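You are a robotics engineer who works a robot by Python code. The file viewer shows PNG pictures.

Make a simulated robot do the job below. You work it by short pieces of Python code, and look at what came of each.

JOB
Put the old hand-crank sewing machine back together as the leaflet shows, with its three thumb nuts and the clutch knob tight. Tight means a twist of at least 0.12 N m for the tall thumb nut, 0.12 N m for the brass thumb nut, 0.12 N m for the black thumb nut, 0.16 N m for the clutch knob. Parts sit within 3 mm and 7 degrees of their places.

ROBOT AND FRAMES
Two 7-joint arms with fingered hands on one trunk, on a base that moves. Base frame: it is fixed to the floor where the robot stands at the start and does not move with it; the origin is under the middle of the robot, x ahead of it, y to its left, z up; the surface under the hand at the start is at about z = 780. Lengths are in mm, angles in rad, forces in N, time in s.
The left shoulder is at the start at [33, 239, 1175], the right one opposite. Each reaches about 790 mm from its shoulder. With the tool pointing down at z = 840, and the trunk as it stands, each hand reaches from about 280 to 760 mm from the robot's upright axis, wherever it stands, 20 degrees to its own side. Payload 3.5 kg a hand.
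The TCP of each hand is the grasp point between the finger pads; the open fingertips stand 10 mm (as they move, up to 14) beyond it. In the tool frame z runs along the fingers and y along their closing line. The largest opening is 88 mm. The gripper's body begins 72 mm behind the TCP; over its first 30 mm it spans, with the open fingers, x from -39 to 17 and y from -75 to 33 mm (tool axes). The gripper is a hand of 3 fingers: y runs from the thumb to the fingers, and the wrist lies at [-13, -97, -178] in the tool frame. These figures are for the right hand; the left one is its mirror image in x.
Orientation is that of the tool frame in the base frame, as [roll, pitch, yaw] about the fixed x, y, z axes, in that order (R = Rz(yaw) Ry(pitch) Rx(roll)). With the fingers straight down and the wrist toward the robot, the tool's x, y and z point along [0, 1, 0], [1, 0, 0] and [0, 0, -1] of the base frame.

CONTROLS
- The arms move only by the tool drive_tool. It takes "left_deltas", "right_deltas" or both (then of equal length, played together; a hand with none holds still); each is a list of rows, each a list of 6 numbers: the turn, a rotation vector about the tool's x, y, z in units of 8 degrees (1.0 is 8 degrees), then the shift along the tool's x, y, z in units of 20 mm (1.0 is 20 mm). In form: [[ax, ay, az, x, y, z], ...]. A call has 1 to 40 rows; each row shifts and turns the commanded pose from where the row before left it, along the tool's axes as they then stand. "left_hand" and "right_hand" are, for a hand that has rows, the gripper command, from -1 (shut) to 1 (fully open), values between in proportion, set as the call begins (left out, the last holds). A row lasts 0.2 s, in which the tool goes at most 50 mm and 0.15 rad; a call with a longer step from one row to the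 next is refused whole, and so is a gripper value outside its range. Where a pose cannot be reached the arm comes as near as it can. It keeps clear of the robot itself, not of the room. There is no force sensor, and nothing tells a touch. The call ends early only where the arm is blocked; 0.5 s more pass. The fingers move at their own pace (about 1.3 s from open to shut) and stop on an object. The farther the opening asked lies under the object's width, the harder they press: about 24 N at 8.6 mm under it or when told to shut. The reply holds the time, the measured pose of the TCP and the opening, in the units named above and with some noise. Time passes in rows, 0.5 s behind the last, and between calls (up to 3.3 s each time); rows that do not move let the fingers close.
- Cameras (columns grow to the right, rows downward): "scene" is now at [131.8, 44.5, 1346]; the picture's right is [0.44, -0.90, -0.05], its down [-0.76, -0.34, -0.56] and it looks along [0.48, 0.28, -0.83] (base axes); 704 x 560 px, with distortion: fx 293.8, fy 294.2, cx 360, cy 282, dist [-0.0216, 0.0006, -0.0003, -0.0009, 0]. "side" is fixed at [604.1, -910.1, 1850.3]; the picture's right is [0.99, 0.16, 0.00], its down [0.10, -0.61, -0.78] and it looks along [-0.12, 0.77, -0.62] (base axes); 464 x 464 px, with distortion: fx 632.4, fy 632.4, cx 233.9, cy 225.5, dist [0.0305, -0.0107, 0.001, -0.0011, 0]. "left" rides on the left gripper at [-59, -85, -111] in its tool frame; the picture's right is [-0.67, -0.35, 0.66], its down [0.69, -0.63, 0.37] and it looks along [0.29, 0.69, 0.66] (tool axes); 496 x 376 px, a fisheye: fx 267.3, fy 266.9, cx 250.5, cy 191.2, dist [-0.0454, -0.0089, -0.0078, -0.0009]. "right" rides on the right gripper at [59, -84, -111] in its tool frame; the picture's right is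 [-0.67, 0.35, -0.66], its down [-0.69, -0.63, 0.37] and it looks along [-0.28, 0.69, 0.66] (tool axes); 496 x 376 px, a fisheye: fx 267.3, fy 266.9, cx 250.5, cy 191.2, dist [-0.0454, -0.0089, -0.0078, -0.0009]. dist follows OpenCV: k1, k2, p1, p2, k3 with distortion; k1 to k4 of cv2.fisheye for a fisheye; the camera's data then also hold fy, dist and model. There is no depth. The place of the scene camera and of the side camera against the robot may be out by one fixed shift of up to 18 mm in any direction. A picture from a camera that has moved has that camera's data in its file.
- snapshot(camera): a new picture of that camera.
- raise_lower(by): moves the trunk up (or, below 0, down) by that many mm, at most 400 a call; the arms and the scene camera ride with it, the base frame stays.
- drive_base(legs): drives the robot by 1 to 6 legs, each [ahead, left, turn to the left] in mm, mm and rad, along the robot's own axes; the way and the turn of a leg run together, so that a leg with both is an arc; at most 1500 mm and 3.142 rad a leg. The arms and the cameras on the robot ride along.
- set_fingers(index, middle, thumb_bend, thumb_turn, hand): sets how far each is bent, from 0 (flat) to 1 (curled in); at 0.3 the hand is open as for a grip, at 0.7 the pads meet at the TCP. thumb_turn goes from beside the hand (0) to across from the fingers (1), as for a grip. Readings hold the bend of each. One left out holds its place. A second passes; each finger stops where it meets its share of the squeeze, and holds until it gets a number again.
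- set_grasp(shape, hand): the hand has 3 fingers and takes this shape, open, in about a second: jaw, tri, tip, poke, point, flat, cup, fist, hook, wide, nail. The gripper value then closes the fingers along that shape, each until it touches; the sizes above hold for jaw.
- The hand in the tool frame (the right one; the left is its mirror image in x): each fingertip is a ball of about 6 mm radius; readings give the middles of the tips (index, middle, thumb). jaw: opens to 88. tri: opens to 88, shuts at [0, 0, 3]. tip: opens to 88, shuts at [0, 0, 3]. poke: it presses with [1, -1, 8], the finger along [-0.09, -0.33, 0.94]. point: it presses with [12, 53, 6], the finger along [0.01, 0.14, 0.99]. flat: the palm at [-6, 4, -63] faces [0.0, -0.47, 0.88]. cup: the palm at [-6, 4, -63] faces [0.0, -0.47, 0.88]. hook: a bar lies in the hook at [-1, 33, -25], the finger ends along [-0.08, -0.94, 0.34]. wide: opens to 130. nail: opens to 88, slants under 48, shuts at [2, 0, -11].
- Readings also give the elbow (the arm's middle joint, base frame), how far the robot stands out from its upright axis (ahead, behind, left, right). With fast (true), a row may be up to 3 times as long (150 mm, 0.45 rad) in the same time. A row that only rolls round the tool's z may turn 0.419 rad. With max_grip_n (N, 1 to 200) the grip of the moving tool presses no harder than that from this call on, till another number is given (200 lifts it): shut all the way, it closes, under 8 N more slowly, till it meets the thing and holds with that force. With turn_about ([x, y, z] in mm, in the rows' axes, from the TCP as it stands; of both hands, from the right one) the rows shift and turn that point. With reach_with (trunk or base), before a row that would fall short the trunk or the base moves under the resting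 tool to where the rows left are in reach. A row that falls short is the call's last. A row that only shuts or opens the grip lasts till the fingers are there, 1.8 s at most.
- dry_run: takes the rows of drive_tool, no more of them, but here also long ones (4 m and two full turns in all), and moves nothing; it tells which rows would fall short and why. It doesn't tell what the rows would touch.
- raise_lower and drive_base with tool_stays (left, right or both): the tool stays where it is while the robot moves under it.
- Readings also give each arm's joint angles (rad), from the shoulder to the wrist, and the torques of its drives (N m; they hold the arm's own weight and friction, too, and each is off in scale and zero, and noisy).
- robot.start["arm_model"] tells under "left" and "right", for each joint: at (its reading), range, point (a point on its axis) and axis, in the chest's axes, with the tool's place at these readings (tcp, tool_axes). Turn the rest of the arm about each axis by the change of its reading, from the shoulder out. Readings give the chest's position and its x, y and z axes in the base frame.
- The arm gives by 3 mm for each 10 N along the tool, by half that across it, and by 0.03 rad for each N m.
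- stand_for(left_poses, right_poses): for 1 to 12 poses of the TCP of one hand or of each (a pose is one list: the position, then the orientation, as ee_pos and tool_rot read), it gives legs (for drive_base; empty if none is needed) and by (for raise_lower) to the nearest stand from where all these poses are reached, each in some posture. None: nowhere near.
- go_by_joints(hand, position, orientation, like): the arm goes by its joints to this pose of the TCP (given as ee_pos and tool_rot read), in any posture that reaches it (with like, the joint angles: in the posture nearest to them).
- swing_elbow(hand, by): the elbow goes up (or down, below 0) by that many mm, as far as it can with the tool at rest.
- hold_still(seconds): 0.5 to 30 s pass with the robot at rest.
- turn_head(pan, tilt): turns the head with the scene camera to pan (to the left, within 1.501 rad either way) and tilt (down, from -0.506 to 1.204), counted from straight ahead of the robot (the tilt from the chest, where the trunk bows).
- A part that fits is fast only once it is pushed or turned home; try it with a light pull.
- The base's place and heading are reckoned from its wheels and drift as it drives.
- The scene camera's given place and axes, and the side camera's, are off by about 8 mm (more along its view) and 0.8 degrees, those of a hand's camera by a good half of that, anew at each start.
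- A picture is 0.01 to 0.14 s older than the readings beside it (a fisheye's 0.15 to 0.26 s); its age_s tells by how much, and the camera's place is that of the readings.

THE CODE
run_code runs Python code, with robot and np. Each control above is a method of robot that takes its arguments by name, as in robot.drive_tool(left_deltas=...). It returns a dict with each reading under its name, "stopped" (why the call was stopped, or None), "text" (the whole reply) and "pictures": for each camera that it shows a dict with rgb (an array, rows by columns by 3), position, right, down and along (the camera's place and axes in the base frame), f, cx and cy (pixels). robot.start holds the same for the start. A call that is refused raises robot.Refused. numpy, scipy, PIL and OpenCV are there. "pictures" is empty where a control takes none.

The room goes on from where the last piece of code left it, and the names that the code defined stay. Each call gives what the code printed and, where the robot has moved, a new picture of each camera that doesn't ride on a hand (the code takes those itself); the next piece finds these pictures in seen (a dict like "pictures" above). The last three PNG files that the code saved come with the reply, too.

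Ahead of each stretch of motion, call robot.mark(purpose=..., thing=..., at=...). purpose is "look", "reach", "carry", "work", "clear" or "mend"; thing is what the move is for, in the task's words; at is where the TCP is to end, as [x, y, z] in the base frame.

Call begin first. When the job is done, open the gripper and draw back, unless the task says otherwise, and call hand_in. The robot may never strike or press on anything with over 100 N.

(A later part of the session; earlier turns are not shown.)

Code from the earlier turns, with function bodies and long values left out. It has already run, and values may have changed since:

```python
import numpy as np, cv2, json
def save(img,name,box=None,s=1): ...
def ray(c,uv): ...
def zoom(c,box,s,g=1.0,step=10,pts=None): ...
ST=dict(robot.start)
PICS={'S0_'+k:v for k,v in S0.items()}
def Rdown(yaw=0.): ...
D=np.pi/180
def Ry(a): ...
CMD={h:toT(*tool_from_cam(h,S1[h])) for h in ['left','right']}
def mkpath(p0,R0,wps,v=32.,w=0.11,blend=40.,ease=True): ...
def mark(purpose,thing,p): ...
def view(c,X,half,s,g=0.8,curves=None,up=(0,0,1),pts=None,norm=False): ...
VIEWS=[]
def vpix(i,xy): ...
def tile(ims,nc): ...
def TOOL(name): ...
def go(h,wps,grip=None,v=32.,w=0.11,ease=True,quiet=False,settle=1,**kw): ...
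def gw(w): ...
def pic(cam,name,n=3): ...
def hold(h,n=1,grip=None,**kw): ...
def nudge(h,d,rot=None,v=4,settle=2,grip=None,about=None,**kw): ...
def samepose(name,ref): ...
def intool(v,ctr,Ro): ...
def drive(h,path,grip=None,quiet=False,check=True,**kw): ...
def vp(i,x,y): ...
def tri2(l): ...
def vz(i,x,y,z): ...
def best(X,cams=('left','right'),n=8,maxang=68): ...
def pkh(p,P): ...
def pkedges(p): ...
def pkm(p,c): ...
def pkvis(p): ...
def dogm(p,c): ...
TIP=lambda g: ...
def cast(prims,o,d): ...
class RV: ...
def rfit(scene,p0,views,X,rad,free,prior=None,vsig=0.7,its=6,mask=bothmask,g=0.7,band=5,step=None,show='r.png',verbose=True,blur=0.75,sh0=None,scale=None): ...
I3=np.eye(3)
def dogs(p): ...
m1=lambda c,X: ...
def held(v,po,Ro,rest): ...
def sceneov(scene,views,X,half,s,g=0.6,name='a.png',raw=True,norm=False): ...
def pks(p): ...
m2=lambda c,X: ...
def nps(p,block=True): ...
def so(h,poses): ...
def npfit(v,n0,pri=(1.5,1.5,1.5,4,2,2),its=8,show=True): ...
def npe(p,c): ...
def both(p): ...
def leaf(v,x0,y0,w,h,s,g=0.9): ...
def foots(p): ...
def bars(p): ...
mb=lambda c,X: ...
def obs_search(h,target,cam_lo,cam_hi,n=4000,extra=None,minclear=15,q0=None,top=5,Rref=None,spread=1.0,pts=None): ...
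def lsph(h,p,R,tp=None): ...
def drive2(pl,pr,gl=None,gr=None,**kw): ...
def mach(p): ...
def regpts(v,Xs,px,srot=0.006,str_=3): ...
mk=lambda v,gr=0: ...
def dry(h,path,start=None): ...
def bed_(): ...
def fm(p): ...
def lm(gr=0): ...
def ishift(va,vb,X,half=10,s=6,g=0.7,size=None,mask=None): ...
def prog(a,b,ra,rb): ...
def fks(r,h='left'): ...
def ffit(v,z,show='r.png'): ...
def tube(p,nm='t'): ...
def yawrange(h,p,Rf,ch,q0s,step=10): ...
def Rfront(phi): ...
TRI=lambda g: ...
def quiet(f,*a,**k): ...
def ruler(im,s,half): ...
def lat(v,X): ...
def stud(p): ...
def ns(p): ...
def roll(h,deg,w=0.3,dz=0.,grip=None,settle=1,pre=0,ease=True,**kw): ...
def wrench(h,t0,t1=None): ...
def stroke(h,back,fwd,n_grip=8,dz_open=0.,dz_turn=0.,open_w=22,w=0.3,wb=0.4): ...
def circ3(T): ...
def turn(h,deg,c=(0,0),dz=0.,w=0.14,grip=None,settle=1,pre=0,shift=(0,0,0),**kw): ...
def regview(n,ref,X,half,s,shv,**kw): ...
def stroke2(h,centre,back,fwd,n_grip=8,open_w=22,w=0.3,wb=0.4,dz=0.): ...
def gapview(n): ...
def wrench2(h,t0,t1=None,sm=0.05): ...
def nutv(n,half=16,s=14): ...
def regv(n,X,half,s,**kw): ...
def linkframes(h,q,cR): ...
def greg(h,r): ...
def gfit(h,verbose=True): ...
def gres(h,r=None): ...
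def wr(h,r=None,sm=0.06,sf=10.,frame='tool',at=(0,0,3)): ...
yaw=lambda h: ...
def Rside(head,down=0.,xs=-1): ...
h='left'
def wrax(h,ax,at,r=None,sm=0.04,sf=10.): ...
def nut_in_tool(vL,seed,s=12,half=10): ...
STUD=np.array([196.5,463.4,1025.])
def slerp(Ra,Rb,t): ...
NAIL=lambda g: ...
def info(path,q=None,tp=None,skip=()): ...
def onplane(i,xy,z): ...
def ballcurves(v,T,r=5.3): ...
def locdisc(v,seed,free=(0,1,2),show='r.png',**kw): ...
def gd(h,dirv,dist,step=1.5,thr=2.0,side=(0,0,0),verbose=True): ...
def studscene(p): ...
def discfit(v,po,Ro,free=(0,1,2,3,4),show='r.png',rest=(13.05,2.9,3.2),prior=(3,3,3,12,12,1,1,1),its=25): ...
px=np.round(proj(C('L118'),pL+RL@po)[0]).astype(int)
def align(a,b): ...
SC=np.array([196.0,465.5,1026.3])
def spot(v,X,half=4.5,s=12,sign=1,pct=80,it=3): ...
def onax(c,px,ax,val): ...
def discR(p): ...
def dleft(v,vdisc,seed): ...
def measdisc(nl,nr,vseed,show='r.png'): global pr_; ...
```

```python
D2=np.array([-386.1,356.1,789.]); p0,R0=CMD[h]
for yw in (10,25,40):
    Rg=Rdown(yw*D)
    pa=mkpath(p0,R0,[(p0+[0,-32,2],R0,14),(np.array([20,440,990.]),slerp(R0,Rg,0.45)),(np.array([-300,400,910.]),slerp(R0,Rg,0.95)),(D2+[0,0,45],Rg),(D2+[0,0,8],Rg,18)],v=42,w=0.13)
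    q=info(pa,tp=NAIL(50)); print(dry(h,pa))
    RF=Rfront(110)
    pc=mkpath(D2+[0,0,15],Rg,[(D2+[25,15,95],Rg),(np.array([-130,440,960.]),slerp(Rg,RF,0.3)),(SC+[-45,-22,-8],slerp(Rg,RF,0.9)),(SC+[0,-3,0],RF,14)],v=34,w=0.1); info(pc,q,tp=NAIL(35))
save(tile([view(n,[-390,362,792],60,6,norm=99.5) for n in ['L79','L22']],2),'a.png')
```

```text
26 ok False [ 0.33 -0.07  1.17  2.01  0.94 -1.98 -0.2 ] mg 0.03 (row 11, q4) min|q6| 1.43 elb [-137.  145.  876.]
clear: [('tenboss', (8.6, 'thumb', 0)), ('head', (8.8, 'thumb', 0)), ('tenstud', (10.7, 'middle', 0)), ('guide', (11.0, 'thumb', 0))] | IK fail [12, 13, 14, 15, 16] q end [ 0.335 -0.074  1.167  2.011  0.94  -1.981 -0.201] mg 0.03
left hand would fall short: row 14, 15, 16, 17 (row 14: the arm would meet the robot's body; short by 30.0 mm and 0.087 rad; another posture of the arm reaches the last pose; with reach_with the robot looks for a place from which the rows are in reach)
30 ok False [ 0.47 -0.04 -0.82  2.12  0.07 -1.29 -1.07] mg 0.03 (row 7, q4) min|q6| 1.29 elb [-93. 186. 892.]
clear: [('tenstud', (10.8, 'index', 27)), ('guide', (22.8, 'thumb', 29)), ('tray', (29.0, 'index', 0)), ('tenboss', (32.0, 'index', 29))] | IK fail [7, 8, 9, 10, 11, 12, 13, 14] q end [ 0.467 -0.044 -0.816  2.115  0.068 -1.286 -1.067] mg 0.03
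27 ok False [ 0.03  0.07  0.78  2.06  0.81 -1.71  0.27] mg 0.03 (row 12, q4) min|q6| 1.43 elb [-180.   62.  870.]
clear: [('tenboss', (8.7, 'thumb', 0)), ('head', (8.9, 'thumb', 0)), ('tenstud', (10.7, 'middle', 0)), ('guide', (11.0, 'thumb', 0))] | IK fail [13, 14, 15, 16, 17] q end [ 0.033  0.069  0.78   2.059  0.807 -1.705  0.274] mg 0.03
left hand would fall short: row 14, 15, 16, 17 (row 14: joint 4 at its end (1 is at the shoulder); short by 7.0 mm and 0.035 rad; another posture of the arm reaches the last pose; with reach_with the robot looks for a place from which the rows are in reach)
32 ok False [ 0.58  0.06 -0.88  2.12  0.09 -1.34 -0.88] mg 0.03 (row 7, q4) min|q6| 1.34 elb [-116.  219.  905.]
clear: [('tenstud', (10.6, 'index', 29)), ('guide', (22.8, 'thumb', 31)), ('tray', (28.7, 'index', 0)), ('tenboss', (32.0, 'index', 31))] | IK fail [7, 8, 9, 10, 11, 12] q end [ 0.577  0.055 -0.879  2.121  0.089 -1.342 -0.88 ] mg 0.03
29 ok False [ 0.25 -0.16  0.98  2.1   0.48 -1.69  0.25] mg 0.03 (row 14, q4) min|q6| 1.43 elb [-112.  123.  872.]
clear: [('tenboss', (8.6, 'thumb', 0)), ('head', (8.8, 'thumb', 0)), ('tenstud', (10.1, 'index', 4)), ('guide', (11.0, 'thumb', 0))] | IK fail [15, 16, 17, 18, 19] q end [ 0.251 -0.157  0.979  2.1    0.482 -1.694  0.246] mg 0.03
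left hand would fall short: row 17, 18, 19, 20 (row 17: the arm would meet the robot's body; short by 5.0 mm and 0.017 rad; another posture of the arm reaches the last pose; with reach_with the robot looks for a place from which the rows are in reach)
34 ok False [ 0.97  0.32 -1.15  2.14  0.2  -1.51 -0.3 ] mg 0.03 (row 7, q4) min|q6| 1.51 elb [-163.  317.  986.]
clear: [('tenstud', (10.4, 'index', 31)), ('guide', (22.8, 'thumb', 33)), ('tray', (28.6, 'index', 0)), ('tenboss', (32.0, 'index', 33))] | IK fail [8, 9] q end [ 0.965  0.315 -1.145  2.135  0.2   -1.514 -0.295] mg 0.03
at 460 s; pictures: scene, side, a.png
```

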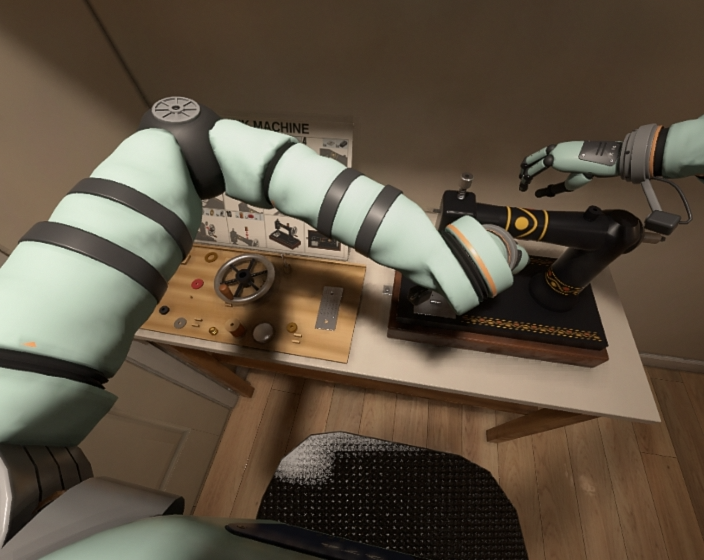

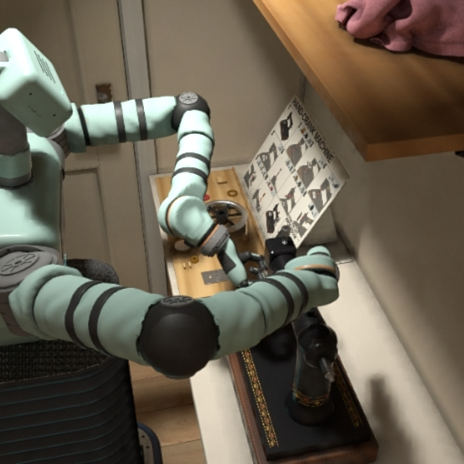

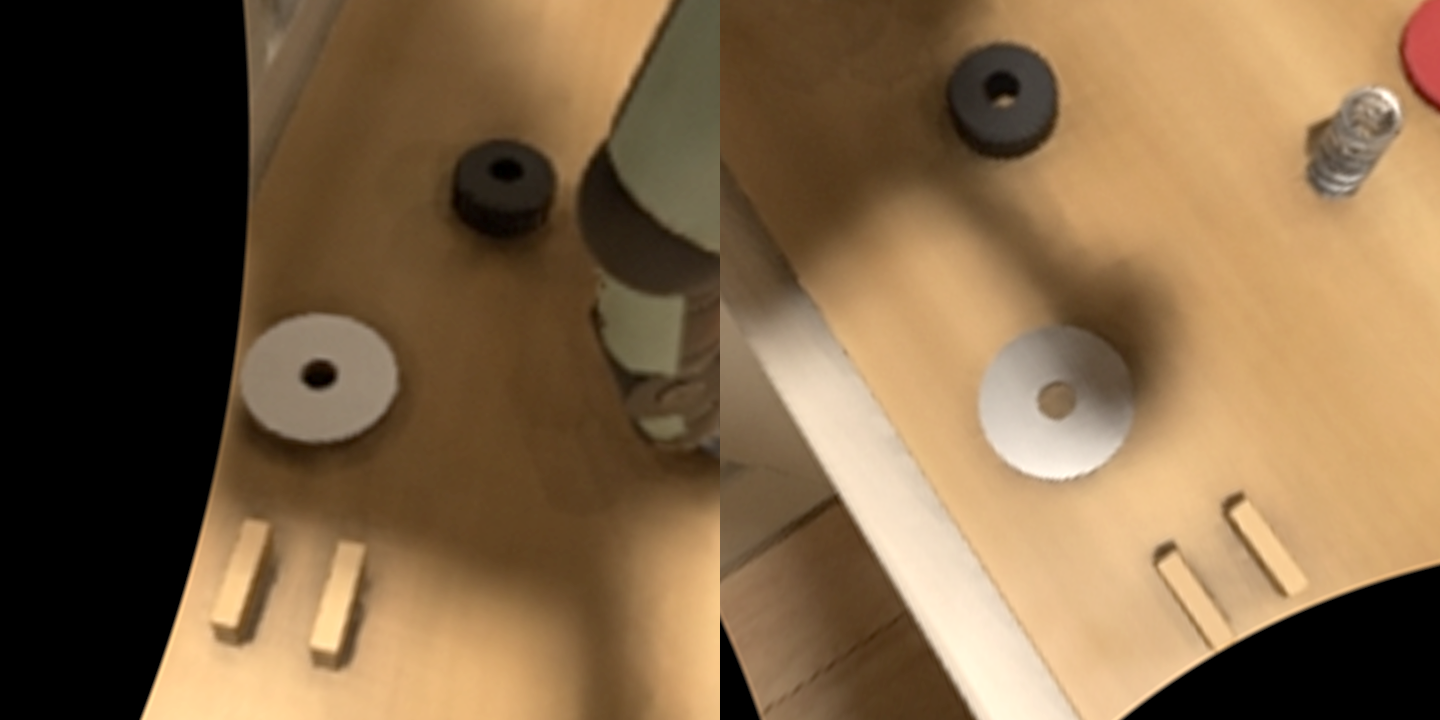

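```python
for yw in (10,25,40):
    Rg=Rdown(yw*D)
    pa=mkpath(p0,R0,[(p0+[0,-38,2],R0,14),(np.array([110,440,1000.]),slerp(R0,Rg,0.2)),(np.array([0,480,930.]),slerp(R0,Rg,0.6)),(np.array([-170,500,895.]),slerp(R0,Rg,0.9)),(np.array([-340,425,890.]),Rg),(D2+[-3,5,50],Rg),(D2+[0,0,8],Rg,18)],v=42,w=0.13)
    q=info(pa,tp=NAIL(50),skip=('tenboss','tenstud')); print(dry(h,pa))
    RF=Rfront(110)
    pc=mkpath(D2+[0,0,15],Rg,[(D2+[10,40,90],Rg),(np.array([-170,500,900.]),slerp(Rg,RF,0.1)),(np.array([0,480,935.]),slerp(Rg,RF,0.4)),(SC+[-60,-22,-14],slerp(Rg,RF,0.88)),(SC+[0,-3,0],RF,14)],v=34,w=0.1); info(pc,q,tp=NAIL(35))
```

```text
30 ok True [ 0.37  1.79 -1.21  2.01  0.07 -0.46  2.04] mg 0.19 (row 7, q4) min|q6| 0.43 elb [-435.  106. 1213.]
clear: [('head', (8.7, 'thumb', 0)), ('guide', (10.9, 'thumb', 0)), ('arm', (12.3, 'thumb', 0)), ('tray', (13.5, 'index', 29))] | IK fail [] q end [ 0.369  1.789 -1.205  2.012  0.074 -0.464  2.044] mg 0.19
every row is in reach
35 ok True [ 1.85  0.39 -1.85  2.14  0.5  -1.69  0.79] mg 0.22 (row 27, q4) min|q6| 0.45 elb [-107.  386. 1230.]
clear: [('tenstud', (10.0, 'index', 32)), ('guide', (22.7, 'thumb', 33)), ('tray', (28.4, 'index', 0)), ('crank', (28.4, 'thumb', 6))] | IK fail [] q end [ 1.853  0.391 -1.848  2.14   0.501 -1.693  0.787] mg 0.22
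31 ok True [ 0.23  1.75 -1.01  2.07  0.36 -0.74  2.12] mg 0.20 (row 7, q4) min|q6| 0.72 elb [-437.  103. 1200.]
clear: [('head', (8.8, 'thumb', 0)), ('guide', (10.9, 'thumb', 0)), ('arm', (12.4, 'thumb', 0)), ('tray', (13.5, 'index', 30))] | IK fail [] q end [ 0.233  1.745 -1.015  2.067  0.356 -0.745  2.117] mg 0.20
every row is in reach
37 ok True [ 1.97  0.35 -1.94  2.14  0.54 -1.69  0.93] mg 0.24 (row 29, q4) min|q6| 0.74 elb [ -86.  379. 1260.]
clear: [('tenstud', (9.8, 'index', 34)), ('guide', (22.7, 'thumb', 35)), ('head', (28.0, 'middle', 24)), ('tray', (28.1, 'index', 0))] | IK fail [] q end [ 1.971  0.349 -1.939  2.137  0.54  -1.692  0.926] mg 0.24
32 ok True [-0.13  1.56 -0.49  2.08  0.65 -1.09  2.09] mg 0.21 (row 7, q4) min|q6| 1.08 elb [-440.   73. 1151.]
clear: [('head', (8.9, 'thumb', 0)), ('guide', (11.0, 'thumb', 0)), ('arm', (12.5, 'thumb', 0)), ('tray', (13.5, 'index', 31))] | IK fail [] q end [-0.129  1.562 -0.492  2.081  0.649 -1.093  2.089] mg 0.21
every row is in reach
38 ok True [ 2.11  0.28 -2.04  2.13  0.58 -1.68  1.09] mg 0.15 (row 18, q6) min|q6| 1.10 elb [ -58.  364. 1291.]
clear: [('tenstud', (9.8, 'index', 35)), ('guide', (22.7, 'thumb', 36)), ('crank', (25.7, 'thumb', 5)), ('head', (25.8, 'index', 24))] | IK fail [] q end [ 2.107  0.284 -2.041  2.133  0.582 -1.681  1.088] mg 0.15
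at 460 s; pictures: scene, side
```

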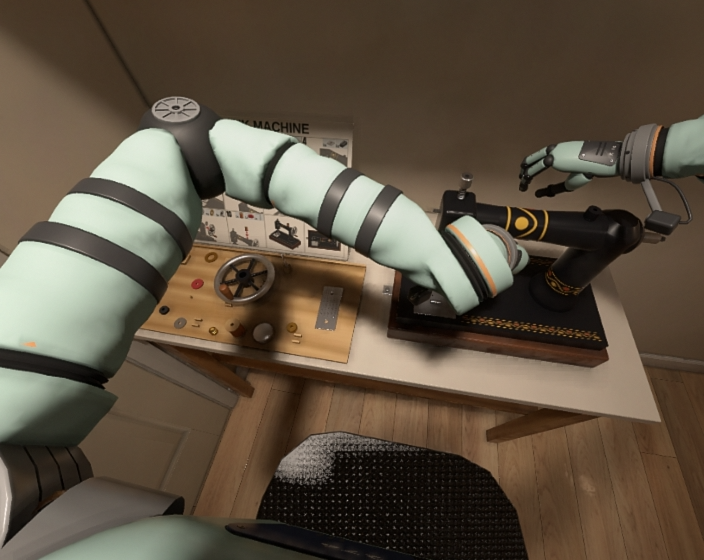

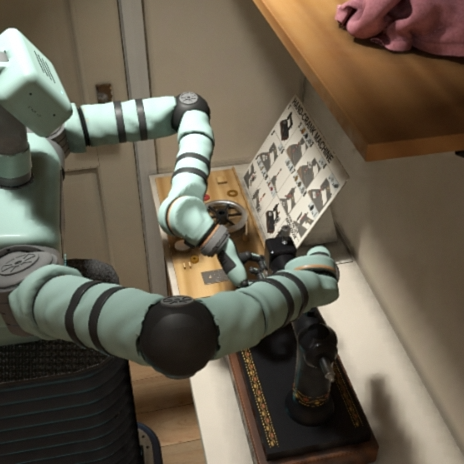

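```python
Rg=Rdown(35*D)
pa=mkpath(p0,R0,[(p0+[0,-38,2],R0,14),(np.array([110,438,1000.]),slerp(R0,Rg,0.2)),(np.array([0,480,930.]),slerp(R0,Rg,0.6)),(np.array([-170,500,895.]),slerp(R0,Rg,0.9)),(np.array([-340,425,890.]),Rg),(D2+[-3,5,50],Rg),(D2+[0,0,8],Rg,18)],v=42,w=0.13)
mark('clear','tension disc',p0+[0,-38,2]); hold(h,2,grip=gw(36),quiet=True); print(ST['left_fingertips'])
mark('reach','second tension disc',D2+[0,0,8])
drive(h,pa+[pa[-1]]); print(ST['left_fingertips'])
pic('left','L125'); pic('right','R87'); samepose('R87','R52')
save(tile([ruler(view('R87',STUD+[0,12,0],30,10,norm=99.5),10,30),ruler(view('L125',D2,30,10,norm=99.5),10,30)],2),'a.png')
```

```text
[[-0.9, 24.4, -10.5], [7.6, -4.3, -39.8], [-0.1, -26.2, -10.8]]
left t 468.9 pos [-387.996  354.745  797.3  ] err [-1.896 -1.355  0.3  ] rot err deg [-0.019 -0.013  0.019] w 37.7 q [-0.017, 1.66, -0.679, 2.091, 0.55, -0.969, 2.129] elb [-445.   84. 1176.] chest z 1173.1
[[-0.8, 24.7, -10.8], [7.6, -4.3, -39.8], [-0.1, -26.2, -10.8]]
at 469 s; pictures: scene, side, a.png
```

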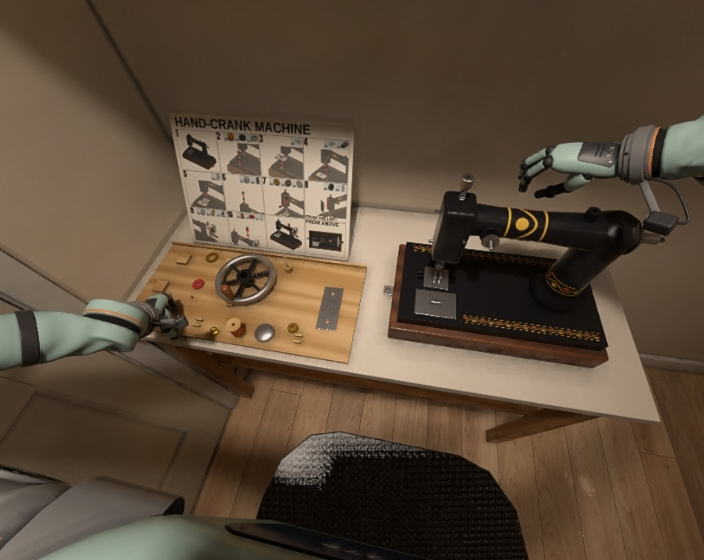

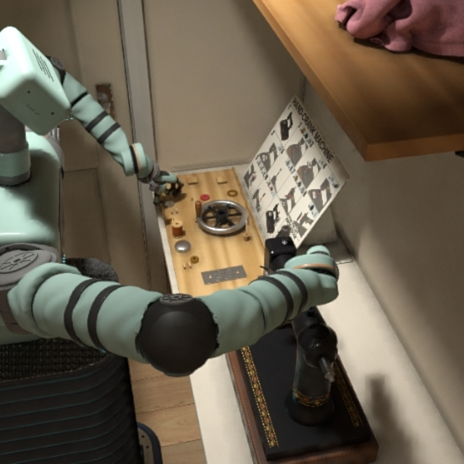

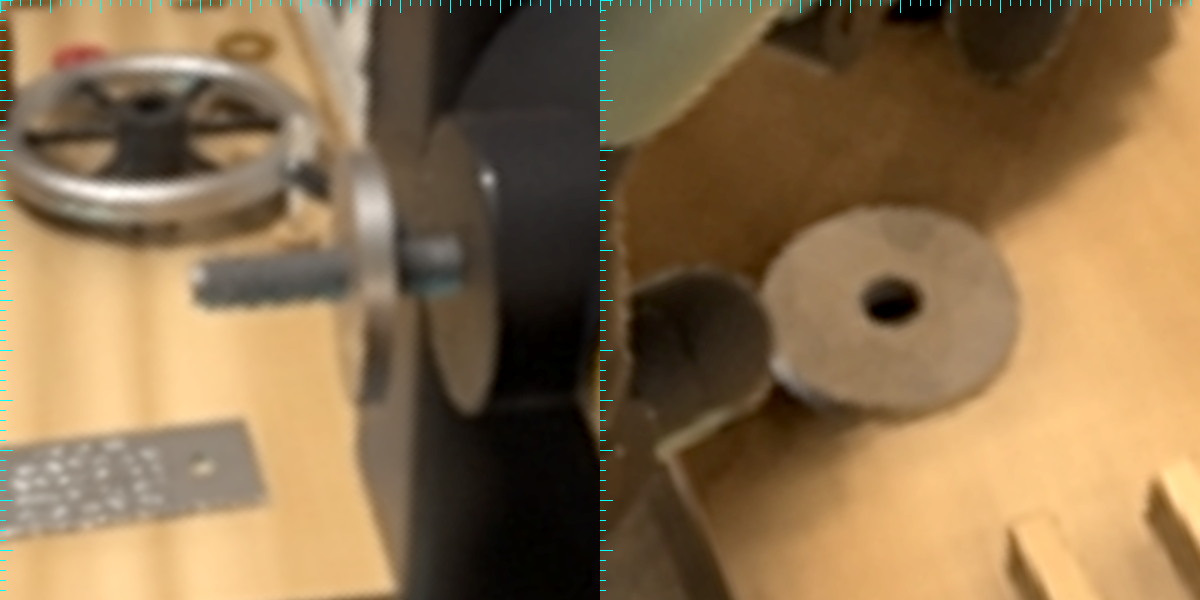

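```python
s0=onplane(len(VIEWS)-1,(292,301),790.); it0=intool('L125',s0-[0,0,1.45],I3)[0]
po,Ro=discfit('L125',it0,I3,free=(0,1,2),prior=(4,4,1.2,1,1,1,1,1),show='a.png')
p,R=CMD[h]; d=R@(po-np.array([-1.7,-0.5,-5.5])); print(d)
go(h,[(p+d*[1,1,0.45],R),(p+d+[0,0,2.0],R)],v=6,settle=1); print(wr(h,frame='table',sm=.03)[0])
pic('left','L126'); po,Ro=discfit('L126',np.array([-1.7,-0.5,-3.5]),I3,free=(0,1,2),prior=(4,4,1.2,1,1,1,1,1),show='b.png')
```

```text
L125 in tool [-2.4 -0.2  8.5] axis [0. 0. 1.] tilt x,y deg [0. 0.]
[  0.372   0.666 -14.046]
left t 470.2 pos [-386.253  355.695  784.2  ] err [-0.524 -1.071 -0.754] rot err deg [-0.019 -0.013  0.019] w 37.7 q [-0.009, 1.607, -0.689, 2.059, 0.532, -0.977, 2.112] elb [-442.   86. 1160.] chest z 1173.1
[-0.1 -0.3  0. ]
L126 in tool [ 0.6 -0.  -3.8] axis [0. 0. 1.] tilt x,y deg [0. 0.]
at 470 s; pictures: scene, side, a.png, b.png
```

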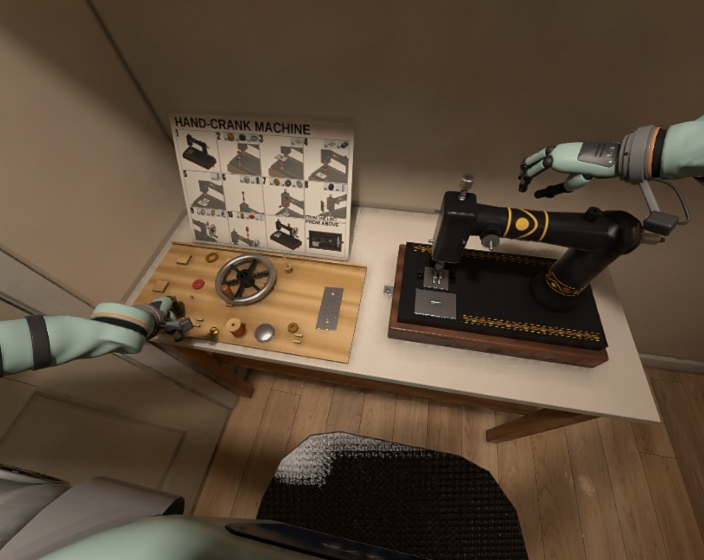

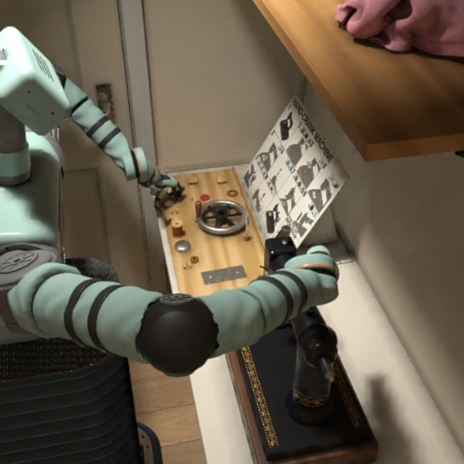

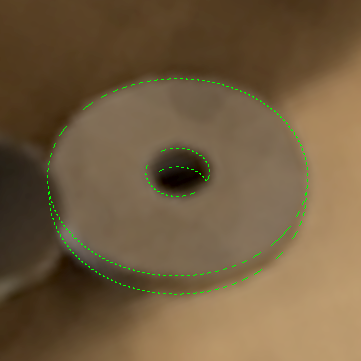

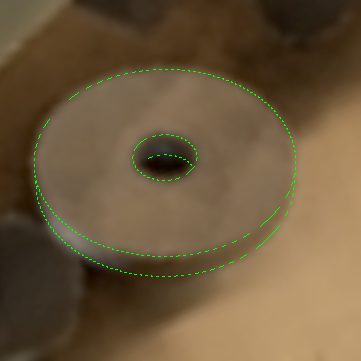

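```python
gd(h,[0,0,-1],1.0,1.0,thr=2.5,side=R@np.array([1.4,0.2,0]))
pic('left','L127'); po,Ro=discfit('L127',np.array([-1.2,-0.3,-4.8]),I3,free=(0,1,2),prior=(4,4,1.2,1,1,1,1,1),show='b.png')
```

```text
s 1.0 cmd [-387.   356.1  784. ] err [-0.7 -0.6  0.4] F [0.1 0.3 0.4] [0.1, 23.5, -11.2] [-0.1, -26.2, -10.8]
L127 in tool [-0.6 -0.7 -5.4] axis [0. 0. 1.] tilt x,y deg [0. 0.]
at 471 s; pictures: scene, side, b.png
```

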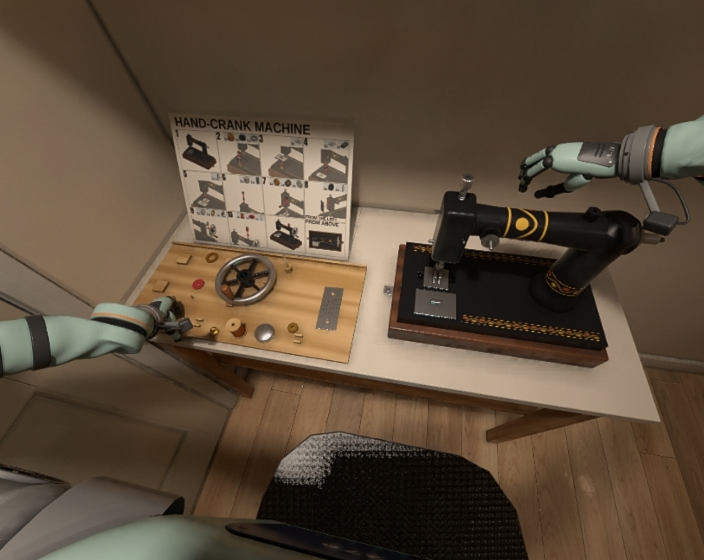

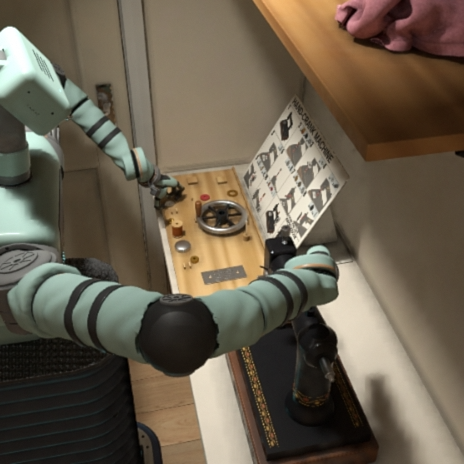

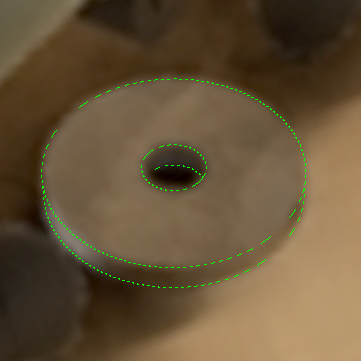

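```python
gd(h,[0,0,-1],3.6,1.8,thr=3.0,side=R@np.array([0.7,0,0]))
hold(h,4,grip=-1,max_grip_n=5); print(ST['left_fingertips'],wr(h,frame='table',sm=.03)[0])
pic('left','L128'); po,Ro=discfit('L128',np.array([-1.4,-1,-5.8]),I3,prior=(4,4,1.5,8,8,1,1,1),show='b.png')
```

```text
s 1.8 cmd [-387.6  355.7  782.2] err [0.3 1.  0.8] F [-0.4 -0.3  5.1] [0.1, 23.5, -11.2] [-1.5, -25.4, -12.7]
left t 473.2 pos [-387.399  355.483  782.3  ] err [ 0.164 -0.242  0.146] rot err deg [ 0.104 -0.207  0.077] w 21.9 q [-0.012, 1.602, -0.689, 2.054, 0.524, -0.972, 2.112] elb [-441.   84. 1162.] chest z 1172.9
[[-1.7, 15.4, -11.4], [7.3, -2.9, -42.2], [-2.1, -18.1, -11.5]] [0.  0.3 6.6]
L128 in tool [-0.3 -0.2 -5.6] axis [-0.002  0.021  1.   ] tilt x,y deg [-0.1  1.2]
at 473 s; pictures: scene, side, b.png
```

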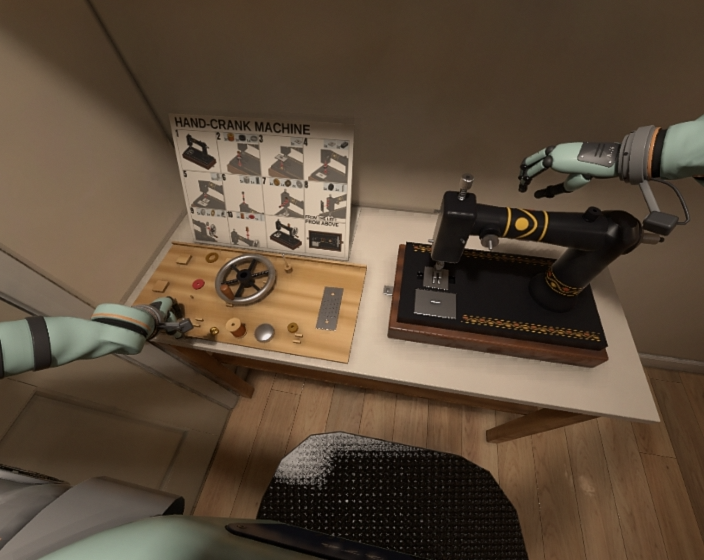

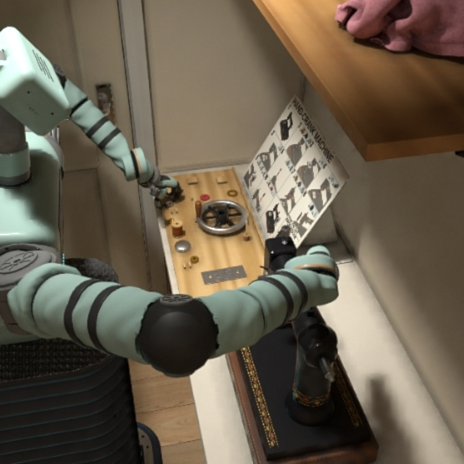

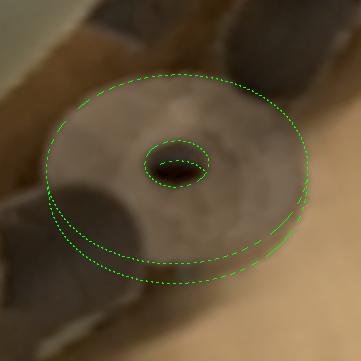

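```python
pb_=rfit(tube,[-436.6,377.9,787.8,0,0,9.6,9.5,3.0],['L128'],[-436.6,377.9,793],16,[0,1,2,6],prior=[4,4,0.6,1,1,1,.5,1],vsig=0,blur=0.6,mask=lm(1),its=20,show='a.png')
pt_,Rt_=TOOL('L128'); dc=pt_+Rt_@po; print(dc)
d=np.r_[pb_[:2]-dc[:2],0]; print(d)
save(view('L128',[-415,370,792],45,8,g=0.6),'b.png')
```

```text
rfit [-436.6  377.9  787.8    0.     0.     9.6    9.5    3. ] 
  sd [4.  4.  0.6 0.5] last step 0.00 sig [9] sh 
[-387.553  355.491  789.051]
[-49.047  22.409   0.   ]
at 473 s; pictures: a.png, b.png
```

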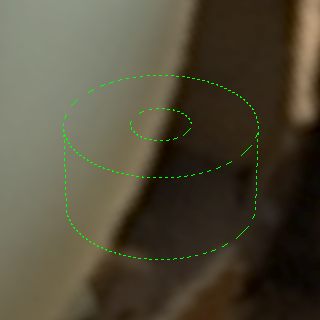

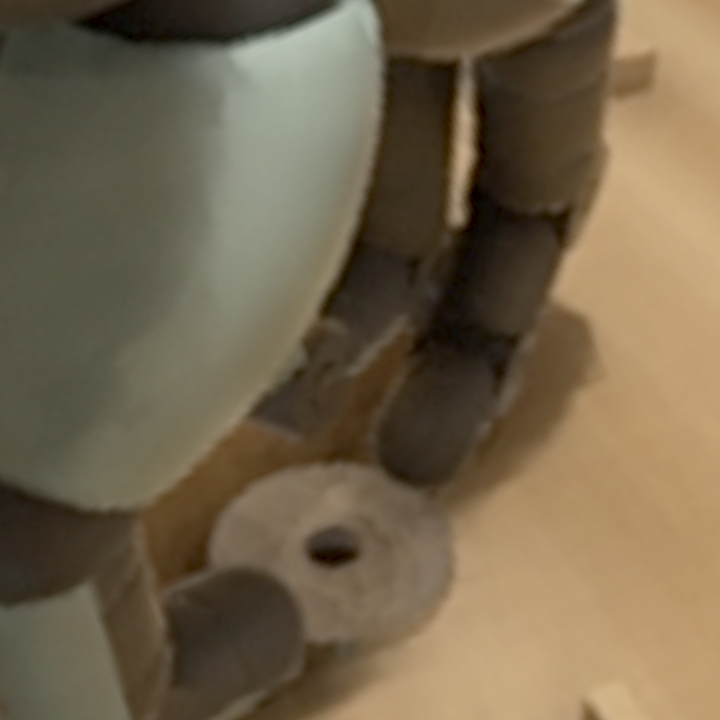

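```python
p,R=CMD[h]; d=np.array([-50.3,21.9,0]); z0=p[2]+1.3
mark('carry','second tension disc',p+d+[0,0,10])
path=[(np.r_[p[:2]+d[:2]*f,z0+z],R) for f,z in ((0,4),(0.03,12),(0.25,15),(0.6,15),(0.9,15),(1,14),(1,11.5))]
info(path,tp=NAIL(35),skip=('tray','table'))
drive(h,path+[path[-1]],max_grip_n=4); print(ST['left_fingertips'],wr(h,frame='table',sm=.03)[0])
pic('left','L129'); po,Ro=discfit('L129',po,I3,prior=(4,4,1.5,8,8,1,1,1),show='a.png')
pt_,Rt_=TOOL('L129'); save(view('L129',pt_+Rt_@po,30,12,g=0.5),'b.png')
```

```text
7 ok True [ 0.05  1.65 -0.71  1.88  0.62 -0.77  1.93] mg 0.45 (row 1, q4) min|q6| 0.77 elb [-441.   91. 1173.]
clear: [('handle', (53.9, 'forearm', 6)), ('wallL', (67.3, 'forearm', 1)), ('spool', (69.7, 'camera', 0)), ('wheel', (78.5, 'index', 0))] | IK fail [] q end [ 0.049  1.649 -0.71   1.883  0.617 -0.767  1.925] mg 0.45
left t 474.9 pos [-437.907  376.301  794.2  ] err [-0.044 -1.324 -0.754] rot err deg [ 0.141 -0.041  0.077] w 19.4 q [0.023, 1.66, -0.693, 1.897, 0.599, -0.766, 1.948] elb [-441.   89. 1176.] chest z 1172.9
[[-2.1, 15.5, -11.0], [8.4, -2.7, -45.0], [-2.0, -17.4, -12.3]] [-0.7  0.6  0.8]
L129 in tool [ 2.8  2.3 -5.9] axis [-0.102  0.082  0.991] tilt x,y deg [-5.8  4.7]
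at 475 s; pictures: scene, side, a.png, b.png
```

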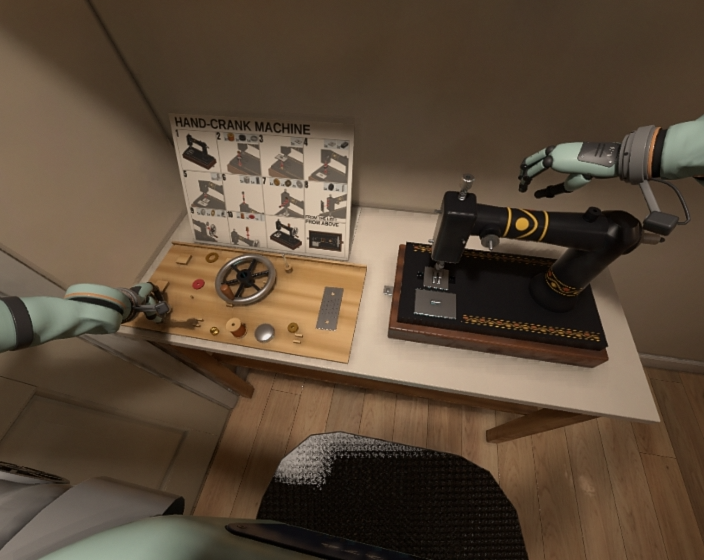

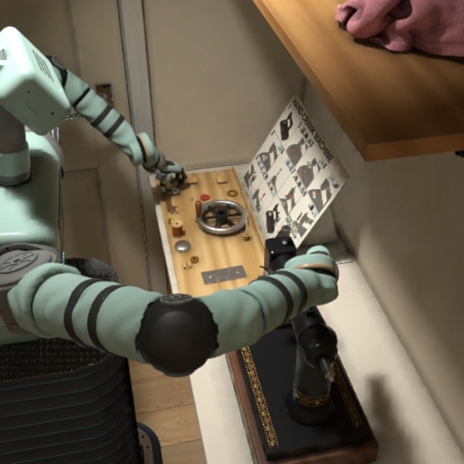

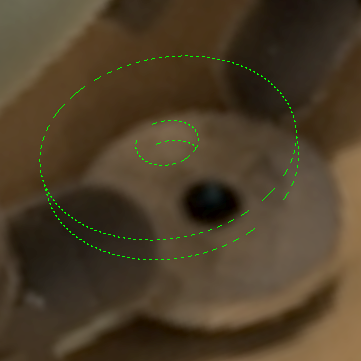

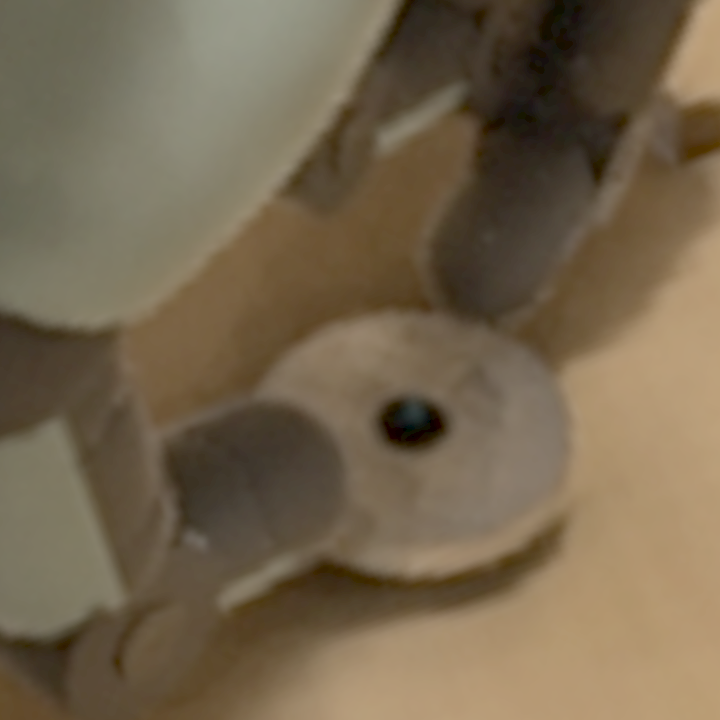

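```python
def seedfit(v,i,xy,zt,Ro,**kw):
    c=VIEWS[i][0]; d=ray(c,vpix(i,xy))[0]; pt_,Rt_=TOOL(v); o=Rt_.T@(c['position']-pt_); d=Rt_.T@d; X=o+d*(zt-1.45-o[2])/d[2]
    return discfit(v,X+Ro[:,2]*1.45,Ro,**kw)
po,Ro=seedfit('L129',len(VIEWS)-1,(412,422),-5.5,Ry(-15*D),prior=(4,4,2.5,12,12,1,1,1),show='a.png')
```

```text
L129 in tool [-5.7 -1.8 -3.8] axis [-0.178 -0.046  0.983] tilt x,y deg [-10.3  -2.7]
at 475 s; pictures: a.png
```

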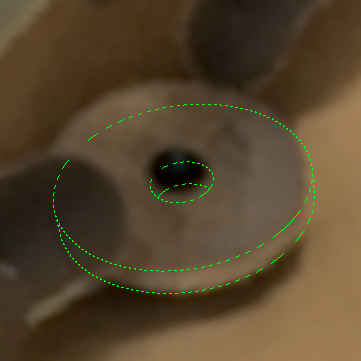

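```python
nudge(h,[0,0,-2.2],settle=0,quiet=True); print(wr(h,frame='table',sm=.03)[0])
p,R=CMD[h]
drive(h,[(p,R),(p,R),(p+[0,0,-2.5],R),(p+[0,0,-2.5],R)],grip=gw(33)); print(ST['left_fingertips'],wr(h,frame='table',sm=.03)[0])
pic('left','L130'); pt_,Rt_=TOOL('L130'); save(view('L130',pt_+Rt_@np.array([-2,0,-8]),30,12,g=0.5),'b.png')
```

```text
[-0.5  0.1  4.8]
left t 477.5 pos [-438.375  375.622  787.9  ] err [-0.511 -2.004 -2.354] rot err deg [ 0.038 -0.113  0.134] w 34.3 q [0.024, 1.637, -0.695, 1.887, 0.59, -0.773, 1.944] elb [-443.   86. 1170.] chest z 1173.9
[[-1.2, 22.8, -11.2], [8.1, -3.3, -39.3], [-0.9, -23.6, -12.0]] [ 0.3 -0.6  0.5]
at 477 s; pictures: scene, side, b.png
```

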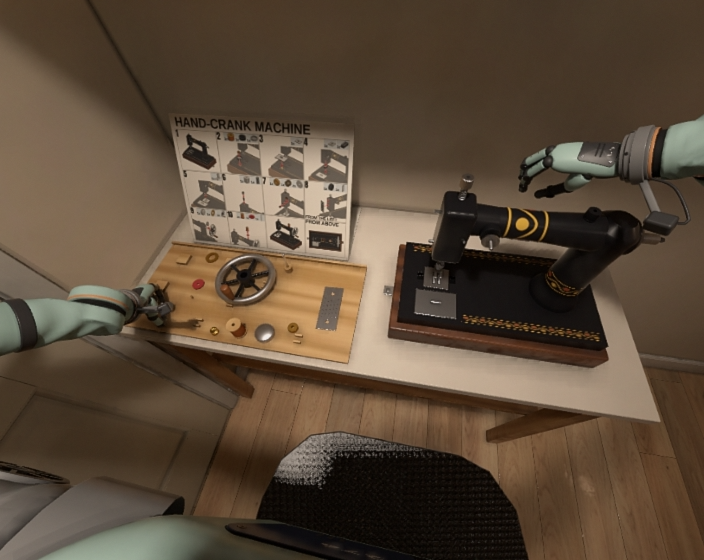

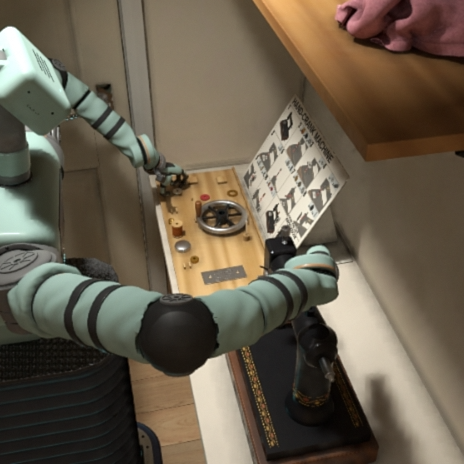

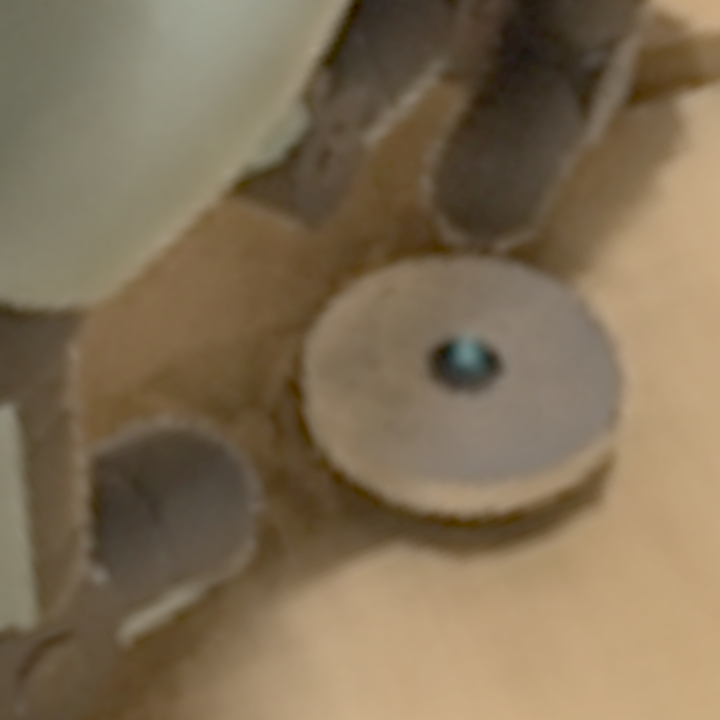

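```python
po,Ro=seedfit('L130',len(VIEWS)-1,(465,362),-8.5,I3,free=(0,1,2),prior=(4,4,3,12,12,1,1,1),show='a.png')
po2,Ro2=discfit('L130',po,I3,prior=(4,4,3,6,6,1,1,1),show='b.png')
print(TOOL('L130')[0],TOOL('L128')[0])
```

```text
L130 in tool [-10.4   2.2  -8.6] axis [0. 0. 1.] tilt x,y deg [0. 0.]
L130 in tool [-10.1   2.6  -8.2] axis [0.021 0.008 1.   ] tilt x,y deg [1.2 0.5]
[-437.264  375.684  788.997] [-387.944  355.468  783.404]
at 477 s; pictures: a.png, b.png
```

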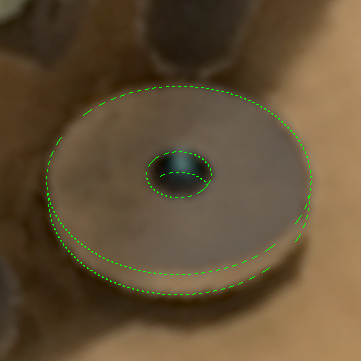

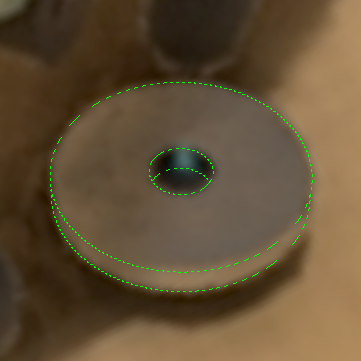

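```python
p,R=CMD[h]; d=R@(np.array([-10.3,2.3,-8.5])-np.array([-1.9,-1.0,-10.3]))*np.array([0.9,0.9,1]); print(d)
mark('reach','second tension disc',p+d)
go(h,[(p+d,R)],v=4,ease=False,settle=1)
pic('left','L131'); po,Ro=discfit('L131',np.array([-1.9,-1.0,-10.3]),I3,free=(0,1,2),prior=(4,4,2,6,6,1,1,1),show='b.png'); print(ST['left_fingertips'],wr(h,frame='table',sm=.03)[0])
```

```text
[ 4.489  6.769 -1.8  ]
left t 478.3 pos [-434.003  382.741  787.5  ] err [-0.629 -1.653 -0.954] rot err deg [-0.009 -0.146  0.134] w 34.3 q [0.051, 1.616, -0.7, 1.878, 0.613, -0.796, 1.923] elb [-441.   91. 1162.] chest z 1173.9
L131 in tool [ -4.8   0.5 -11.4] axis [0. 0. 1.] tilt x,y deg [0. 0.]
[[-1.2, 22.8, -11.2], [8.1, -3.3, -39.3], [-0.9, -23.6, -12.0]] [ 0.1 -0.6  0.6]
at 478 s; pictures: scene, side, b.png
```

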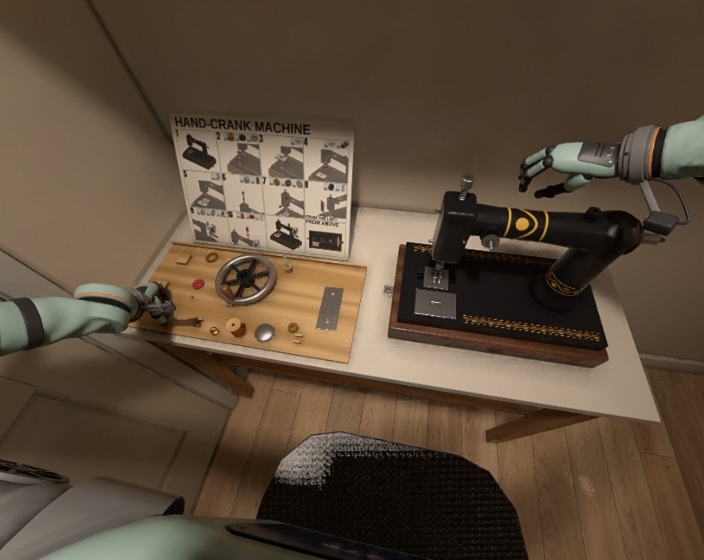

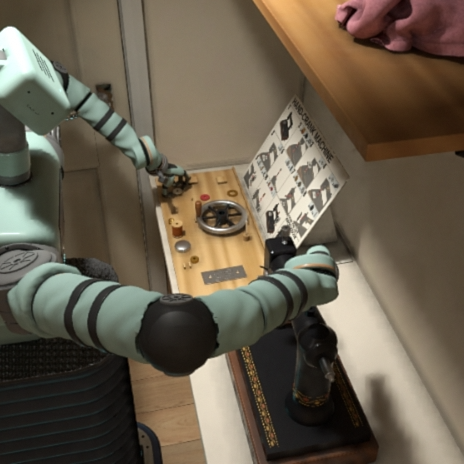

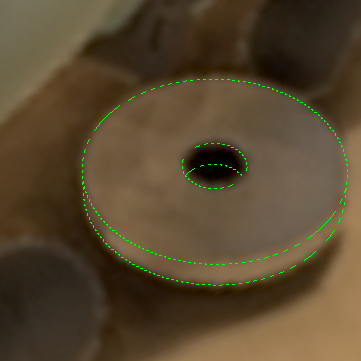

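```python
nudge(h,R@np.array([-2.1,1.6,0]),settle=1,quiet=True)
pic('left','L132'); po,Ro=discfit('L132',np.array([-2.2,-0.5,-10.5]),I3,free=(0,1,2),prior=(4,4,2,6,6,1,1,1),show='b.png'); print(ST['left_fingertips'],wr(h,frame='table',sm=.03)[0],TOOL('L132')[0])
```

```text
L132 in tool [ -2.8  -1.1 -11.8] axis [0. 0. 1.] tilt x,y deg [0. 0.]
[[-1.2, 22.8, -11.2], [8.1, -3.3, -39.3], [-0.9, -23.6, -12.0]] [-0.   0.7 -1.4] [-432.99   384.593  787.015]
at 479 s; pictures: scene, side, b.png
```

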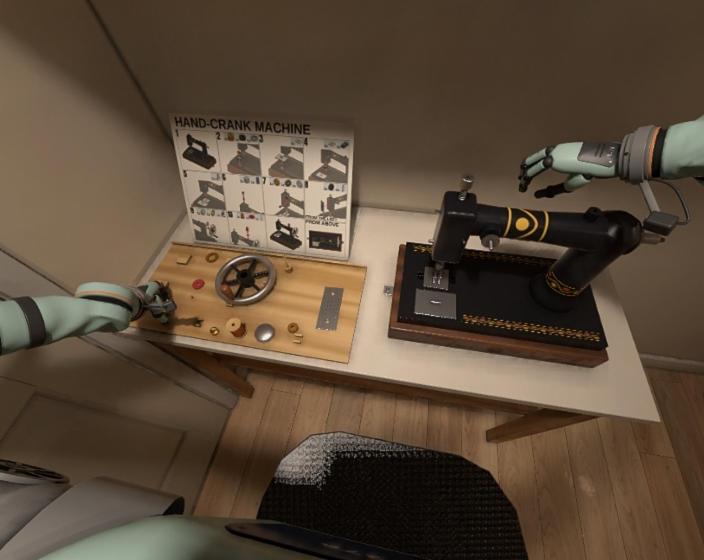

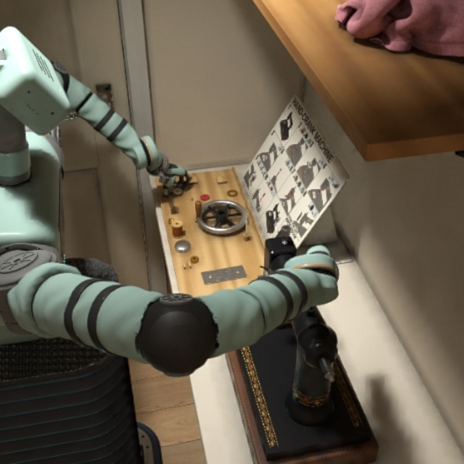

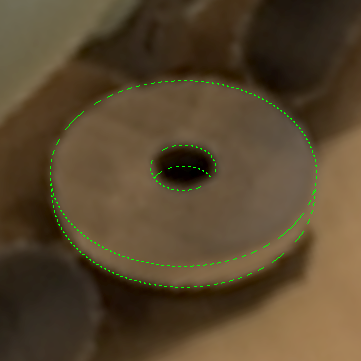

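```python
p,R=CMD[h]; p=p+R@np.array([-0.4,0,0])+[0,0,0.4]
drive(h,[(p,R)]*4,grip=-1,max_grip_n=4); print(ST['left_fingertips'],wr(h,frame='table',sm=.03)[0])
pic('left','L133'); po,Ro=discfit('L133',np.array([-2,-1.5,-10.8]),I3,prior=(4,4,2,6,6,1,1,1),show=None)
mark('carry','second tension disc',SC+[0,-3,0])
drive(h,[(p+[0,0,z],R) for z in (4,12,18,20)]); print(ST['left_fingertips'])
pic('left','L134'); po,Ro=discfit('L134',po,Ro,show='a.png')
hold(h,4,quiet=True); pic('left','L135'); po,Ro=discfit('L135',po,Ro,show=None)
save(tile([zoom(PICS[n],(px[0]-36,px[1]-36,px[0]+36,px[1]+36),7,g=0.6,step=10) for n in ['L133','L134','L135']],3),'b.png')
```

```text
left t 480.4 pos [-433.161  384.135  788.3  ] err [-0.917 -3.004 -0.554] rot err deg [ 0.038 -0.113  0.134] w 20.8 q [0.061, 1.609, -0.702, 1.878, 0.621, -0.805, 1.916] elb [-441.   92. 1158.] chest z 1173.9
[[-1.3, 15.8, -10.9], [8.0, -3.4, -45.3], [-0.7, -18.5, -10.7]] [ 0.2 -0.5  0.3]
L133 in tool [ -2.4  -3.1 -12.5] axis [ 0.088 -0.015  0.996] tilt x,y deg [ 5.  -0.8]
left t 481.5 pos [-433.888  385.902  806.5  ] err [-1.644 -1.238 -2.354] rot err deg [ 0.038 -0.113  0.134] w 20.7 q [0.056, 1.676, -0.686, 1.916, 0.665, -0.798, 1.92] elb [-442.   95. 1180.] chest z 1173.9
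[[-1.3, 15.8, -10.9], [8.0, -2.7, -45.8], [-0.7, -18.5, -10.7]]
L134 in tool [ -3.3  -3.8 -11.9] axis [-0.051 -0.006  0.999] tilt x,y deg [-2.9 -0.3]
L135 in tool [ -3.8  -5.1 -13.2] axis [-0.039 -0.031  0.999] tilt x,y deg [-2.2 -1.8]
at 482 s; pictures: scene, side, a.png, b.png
```

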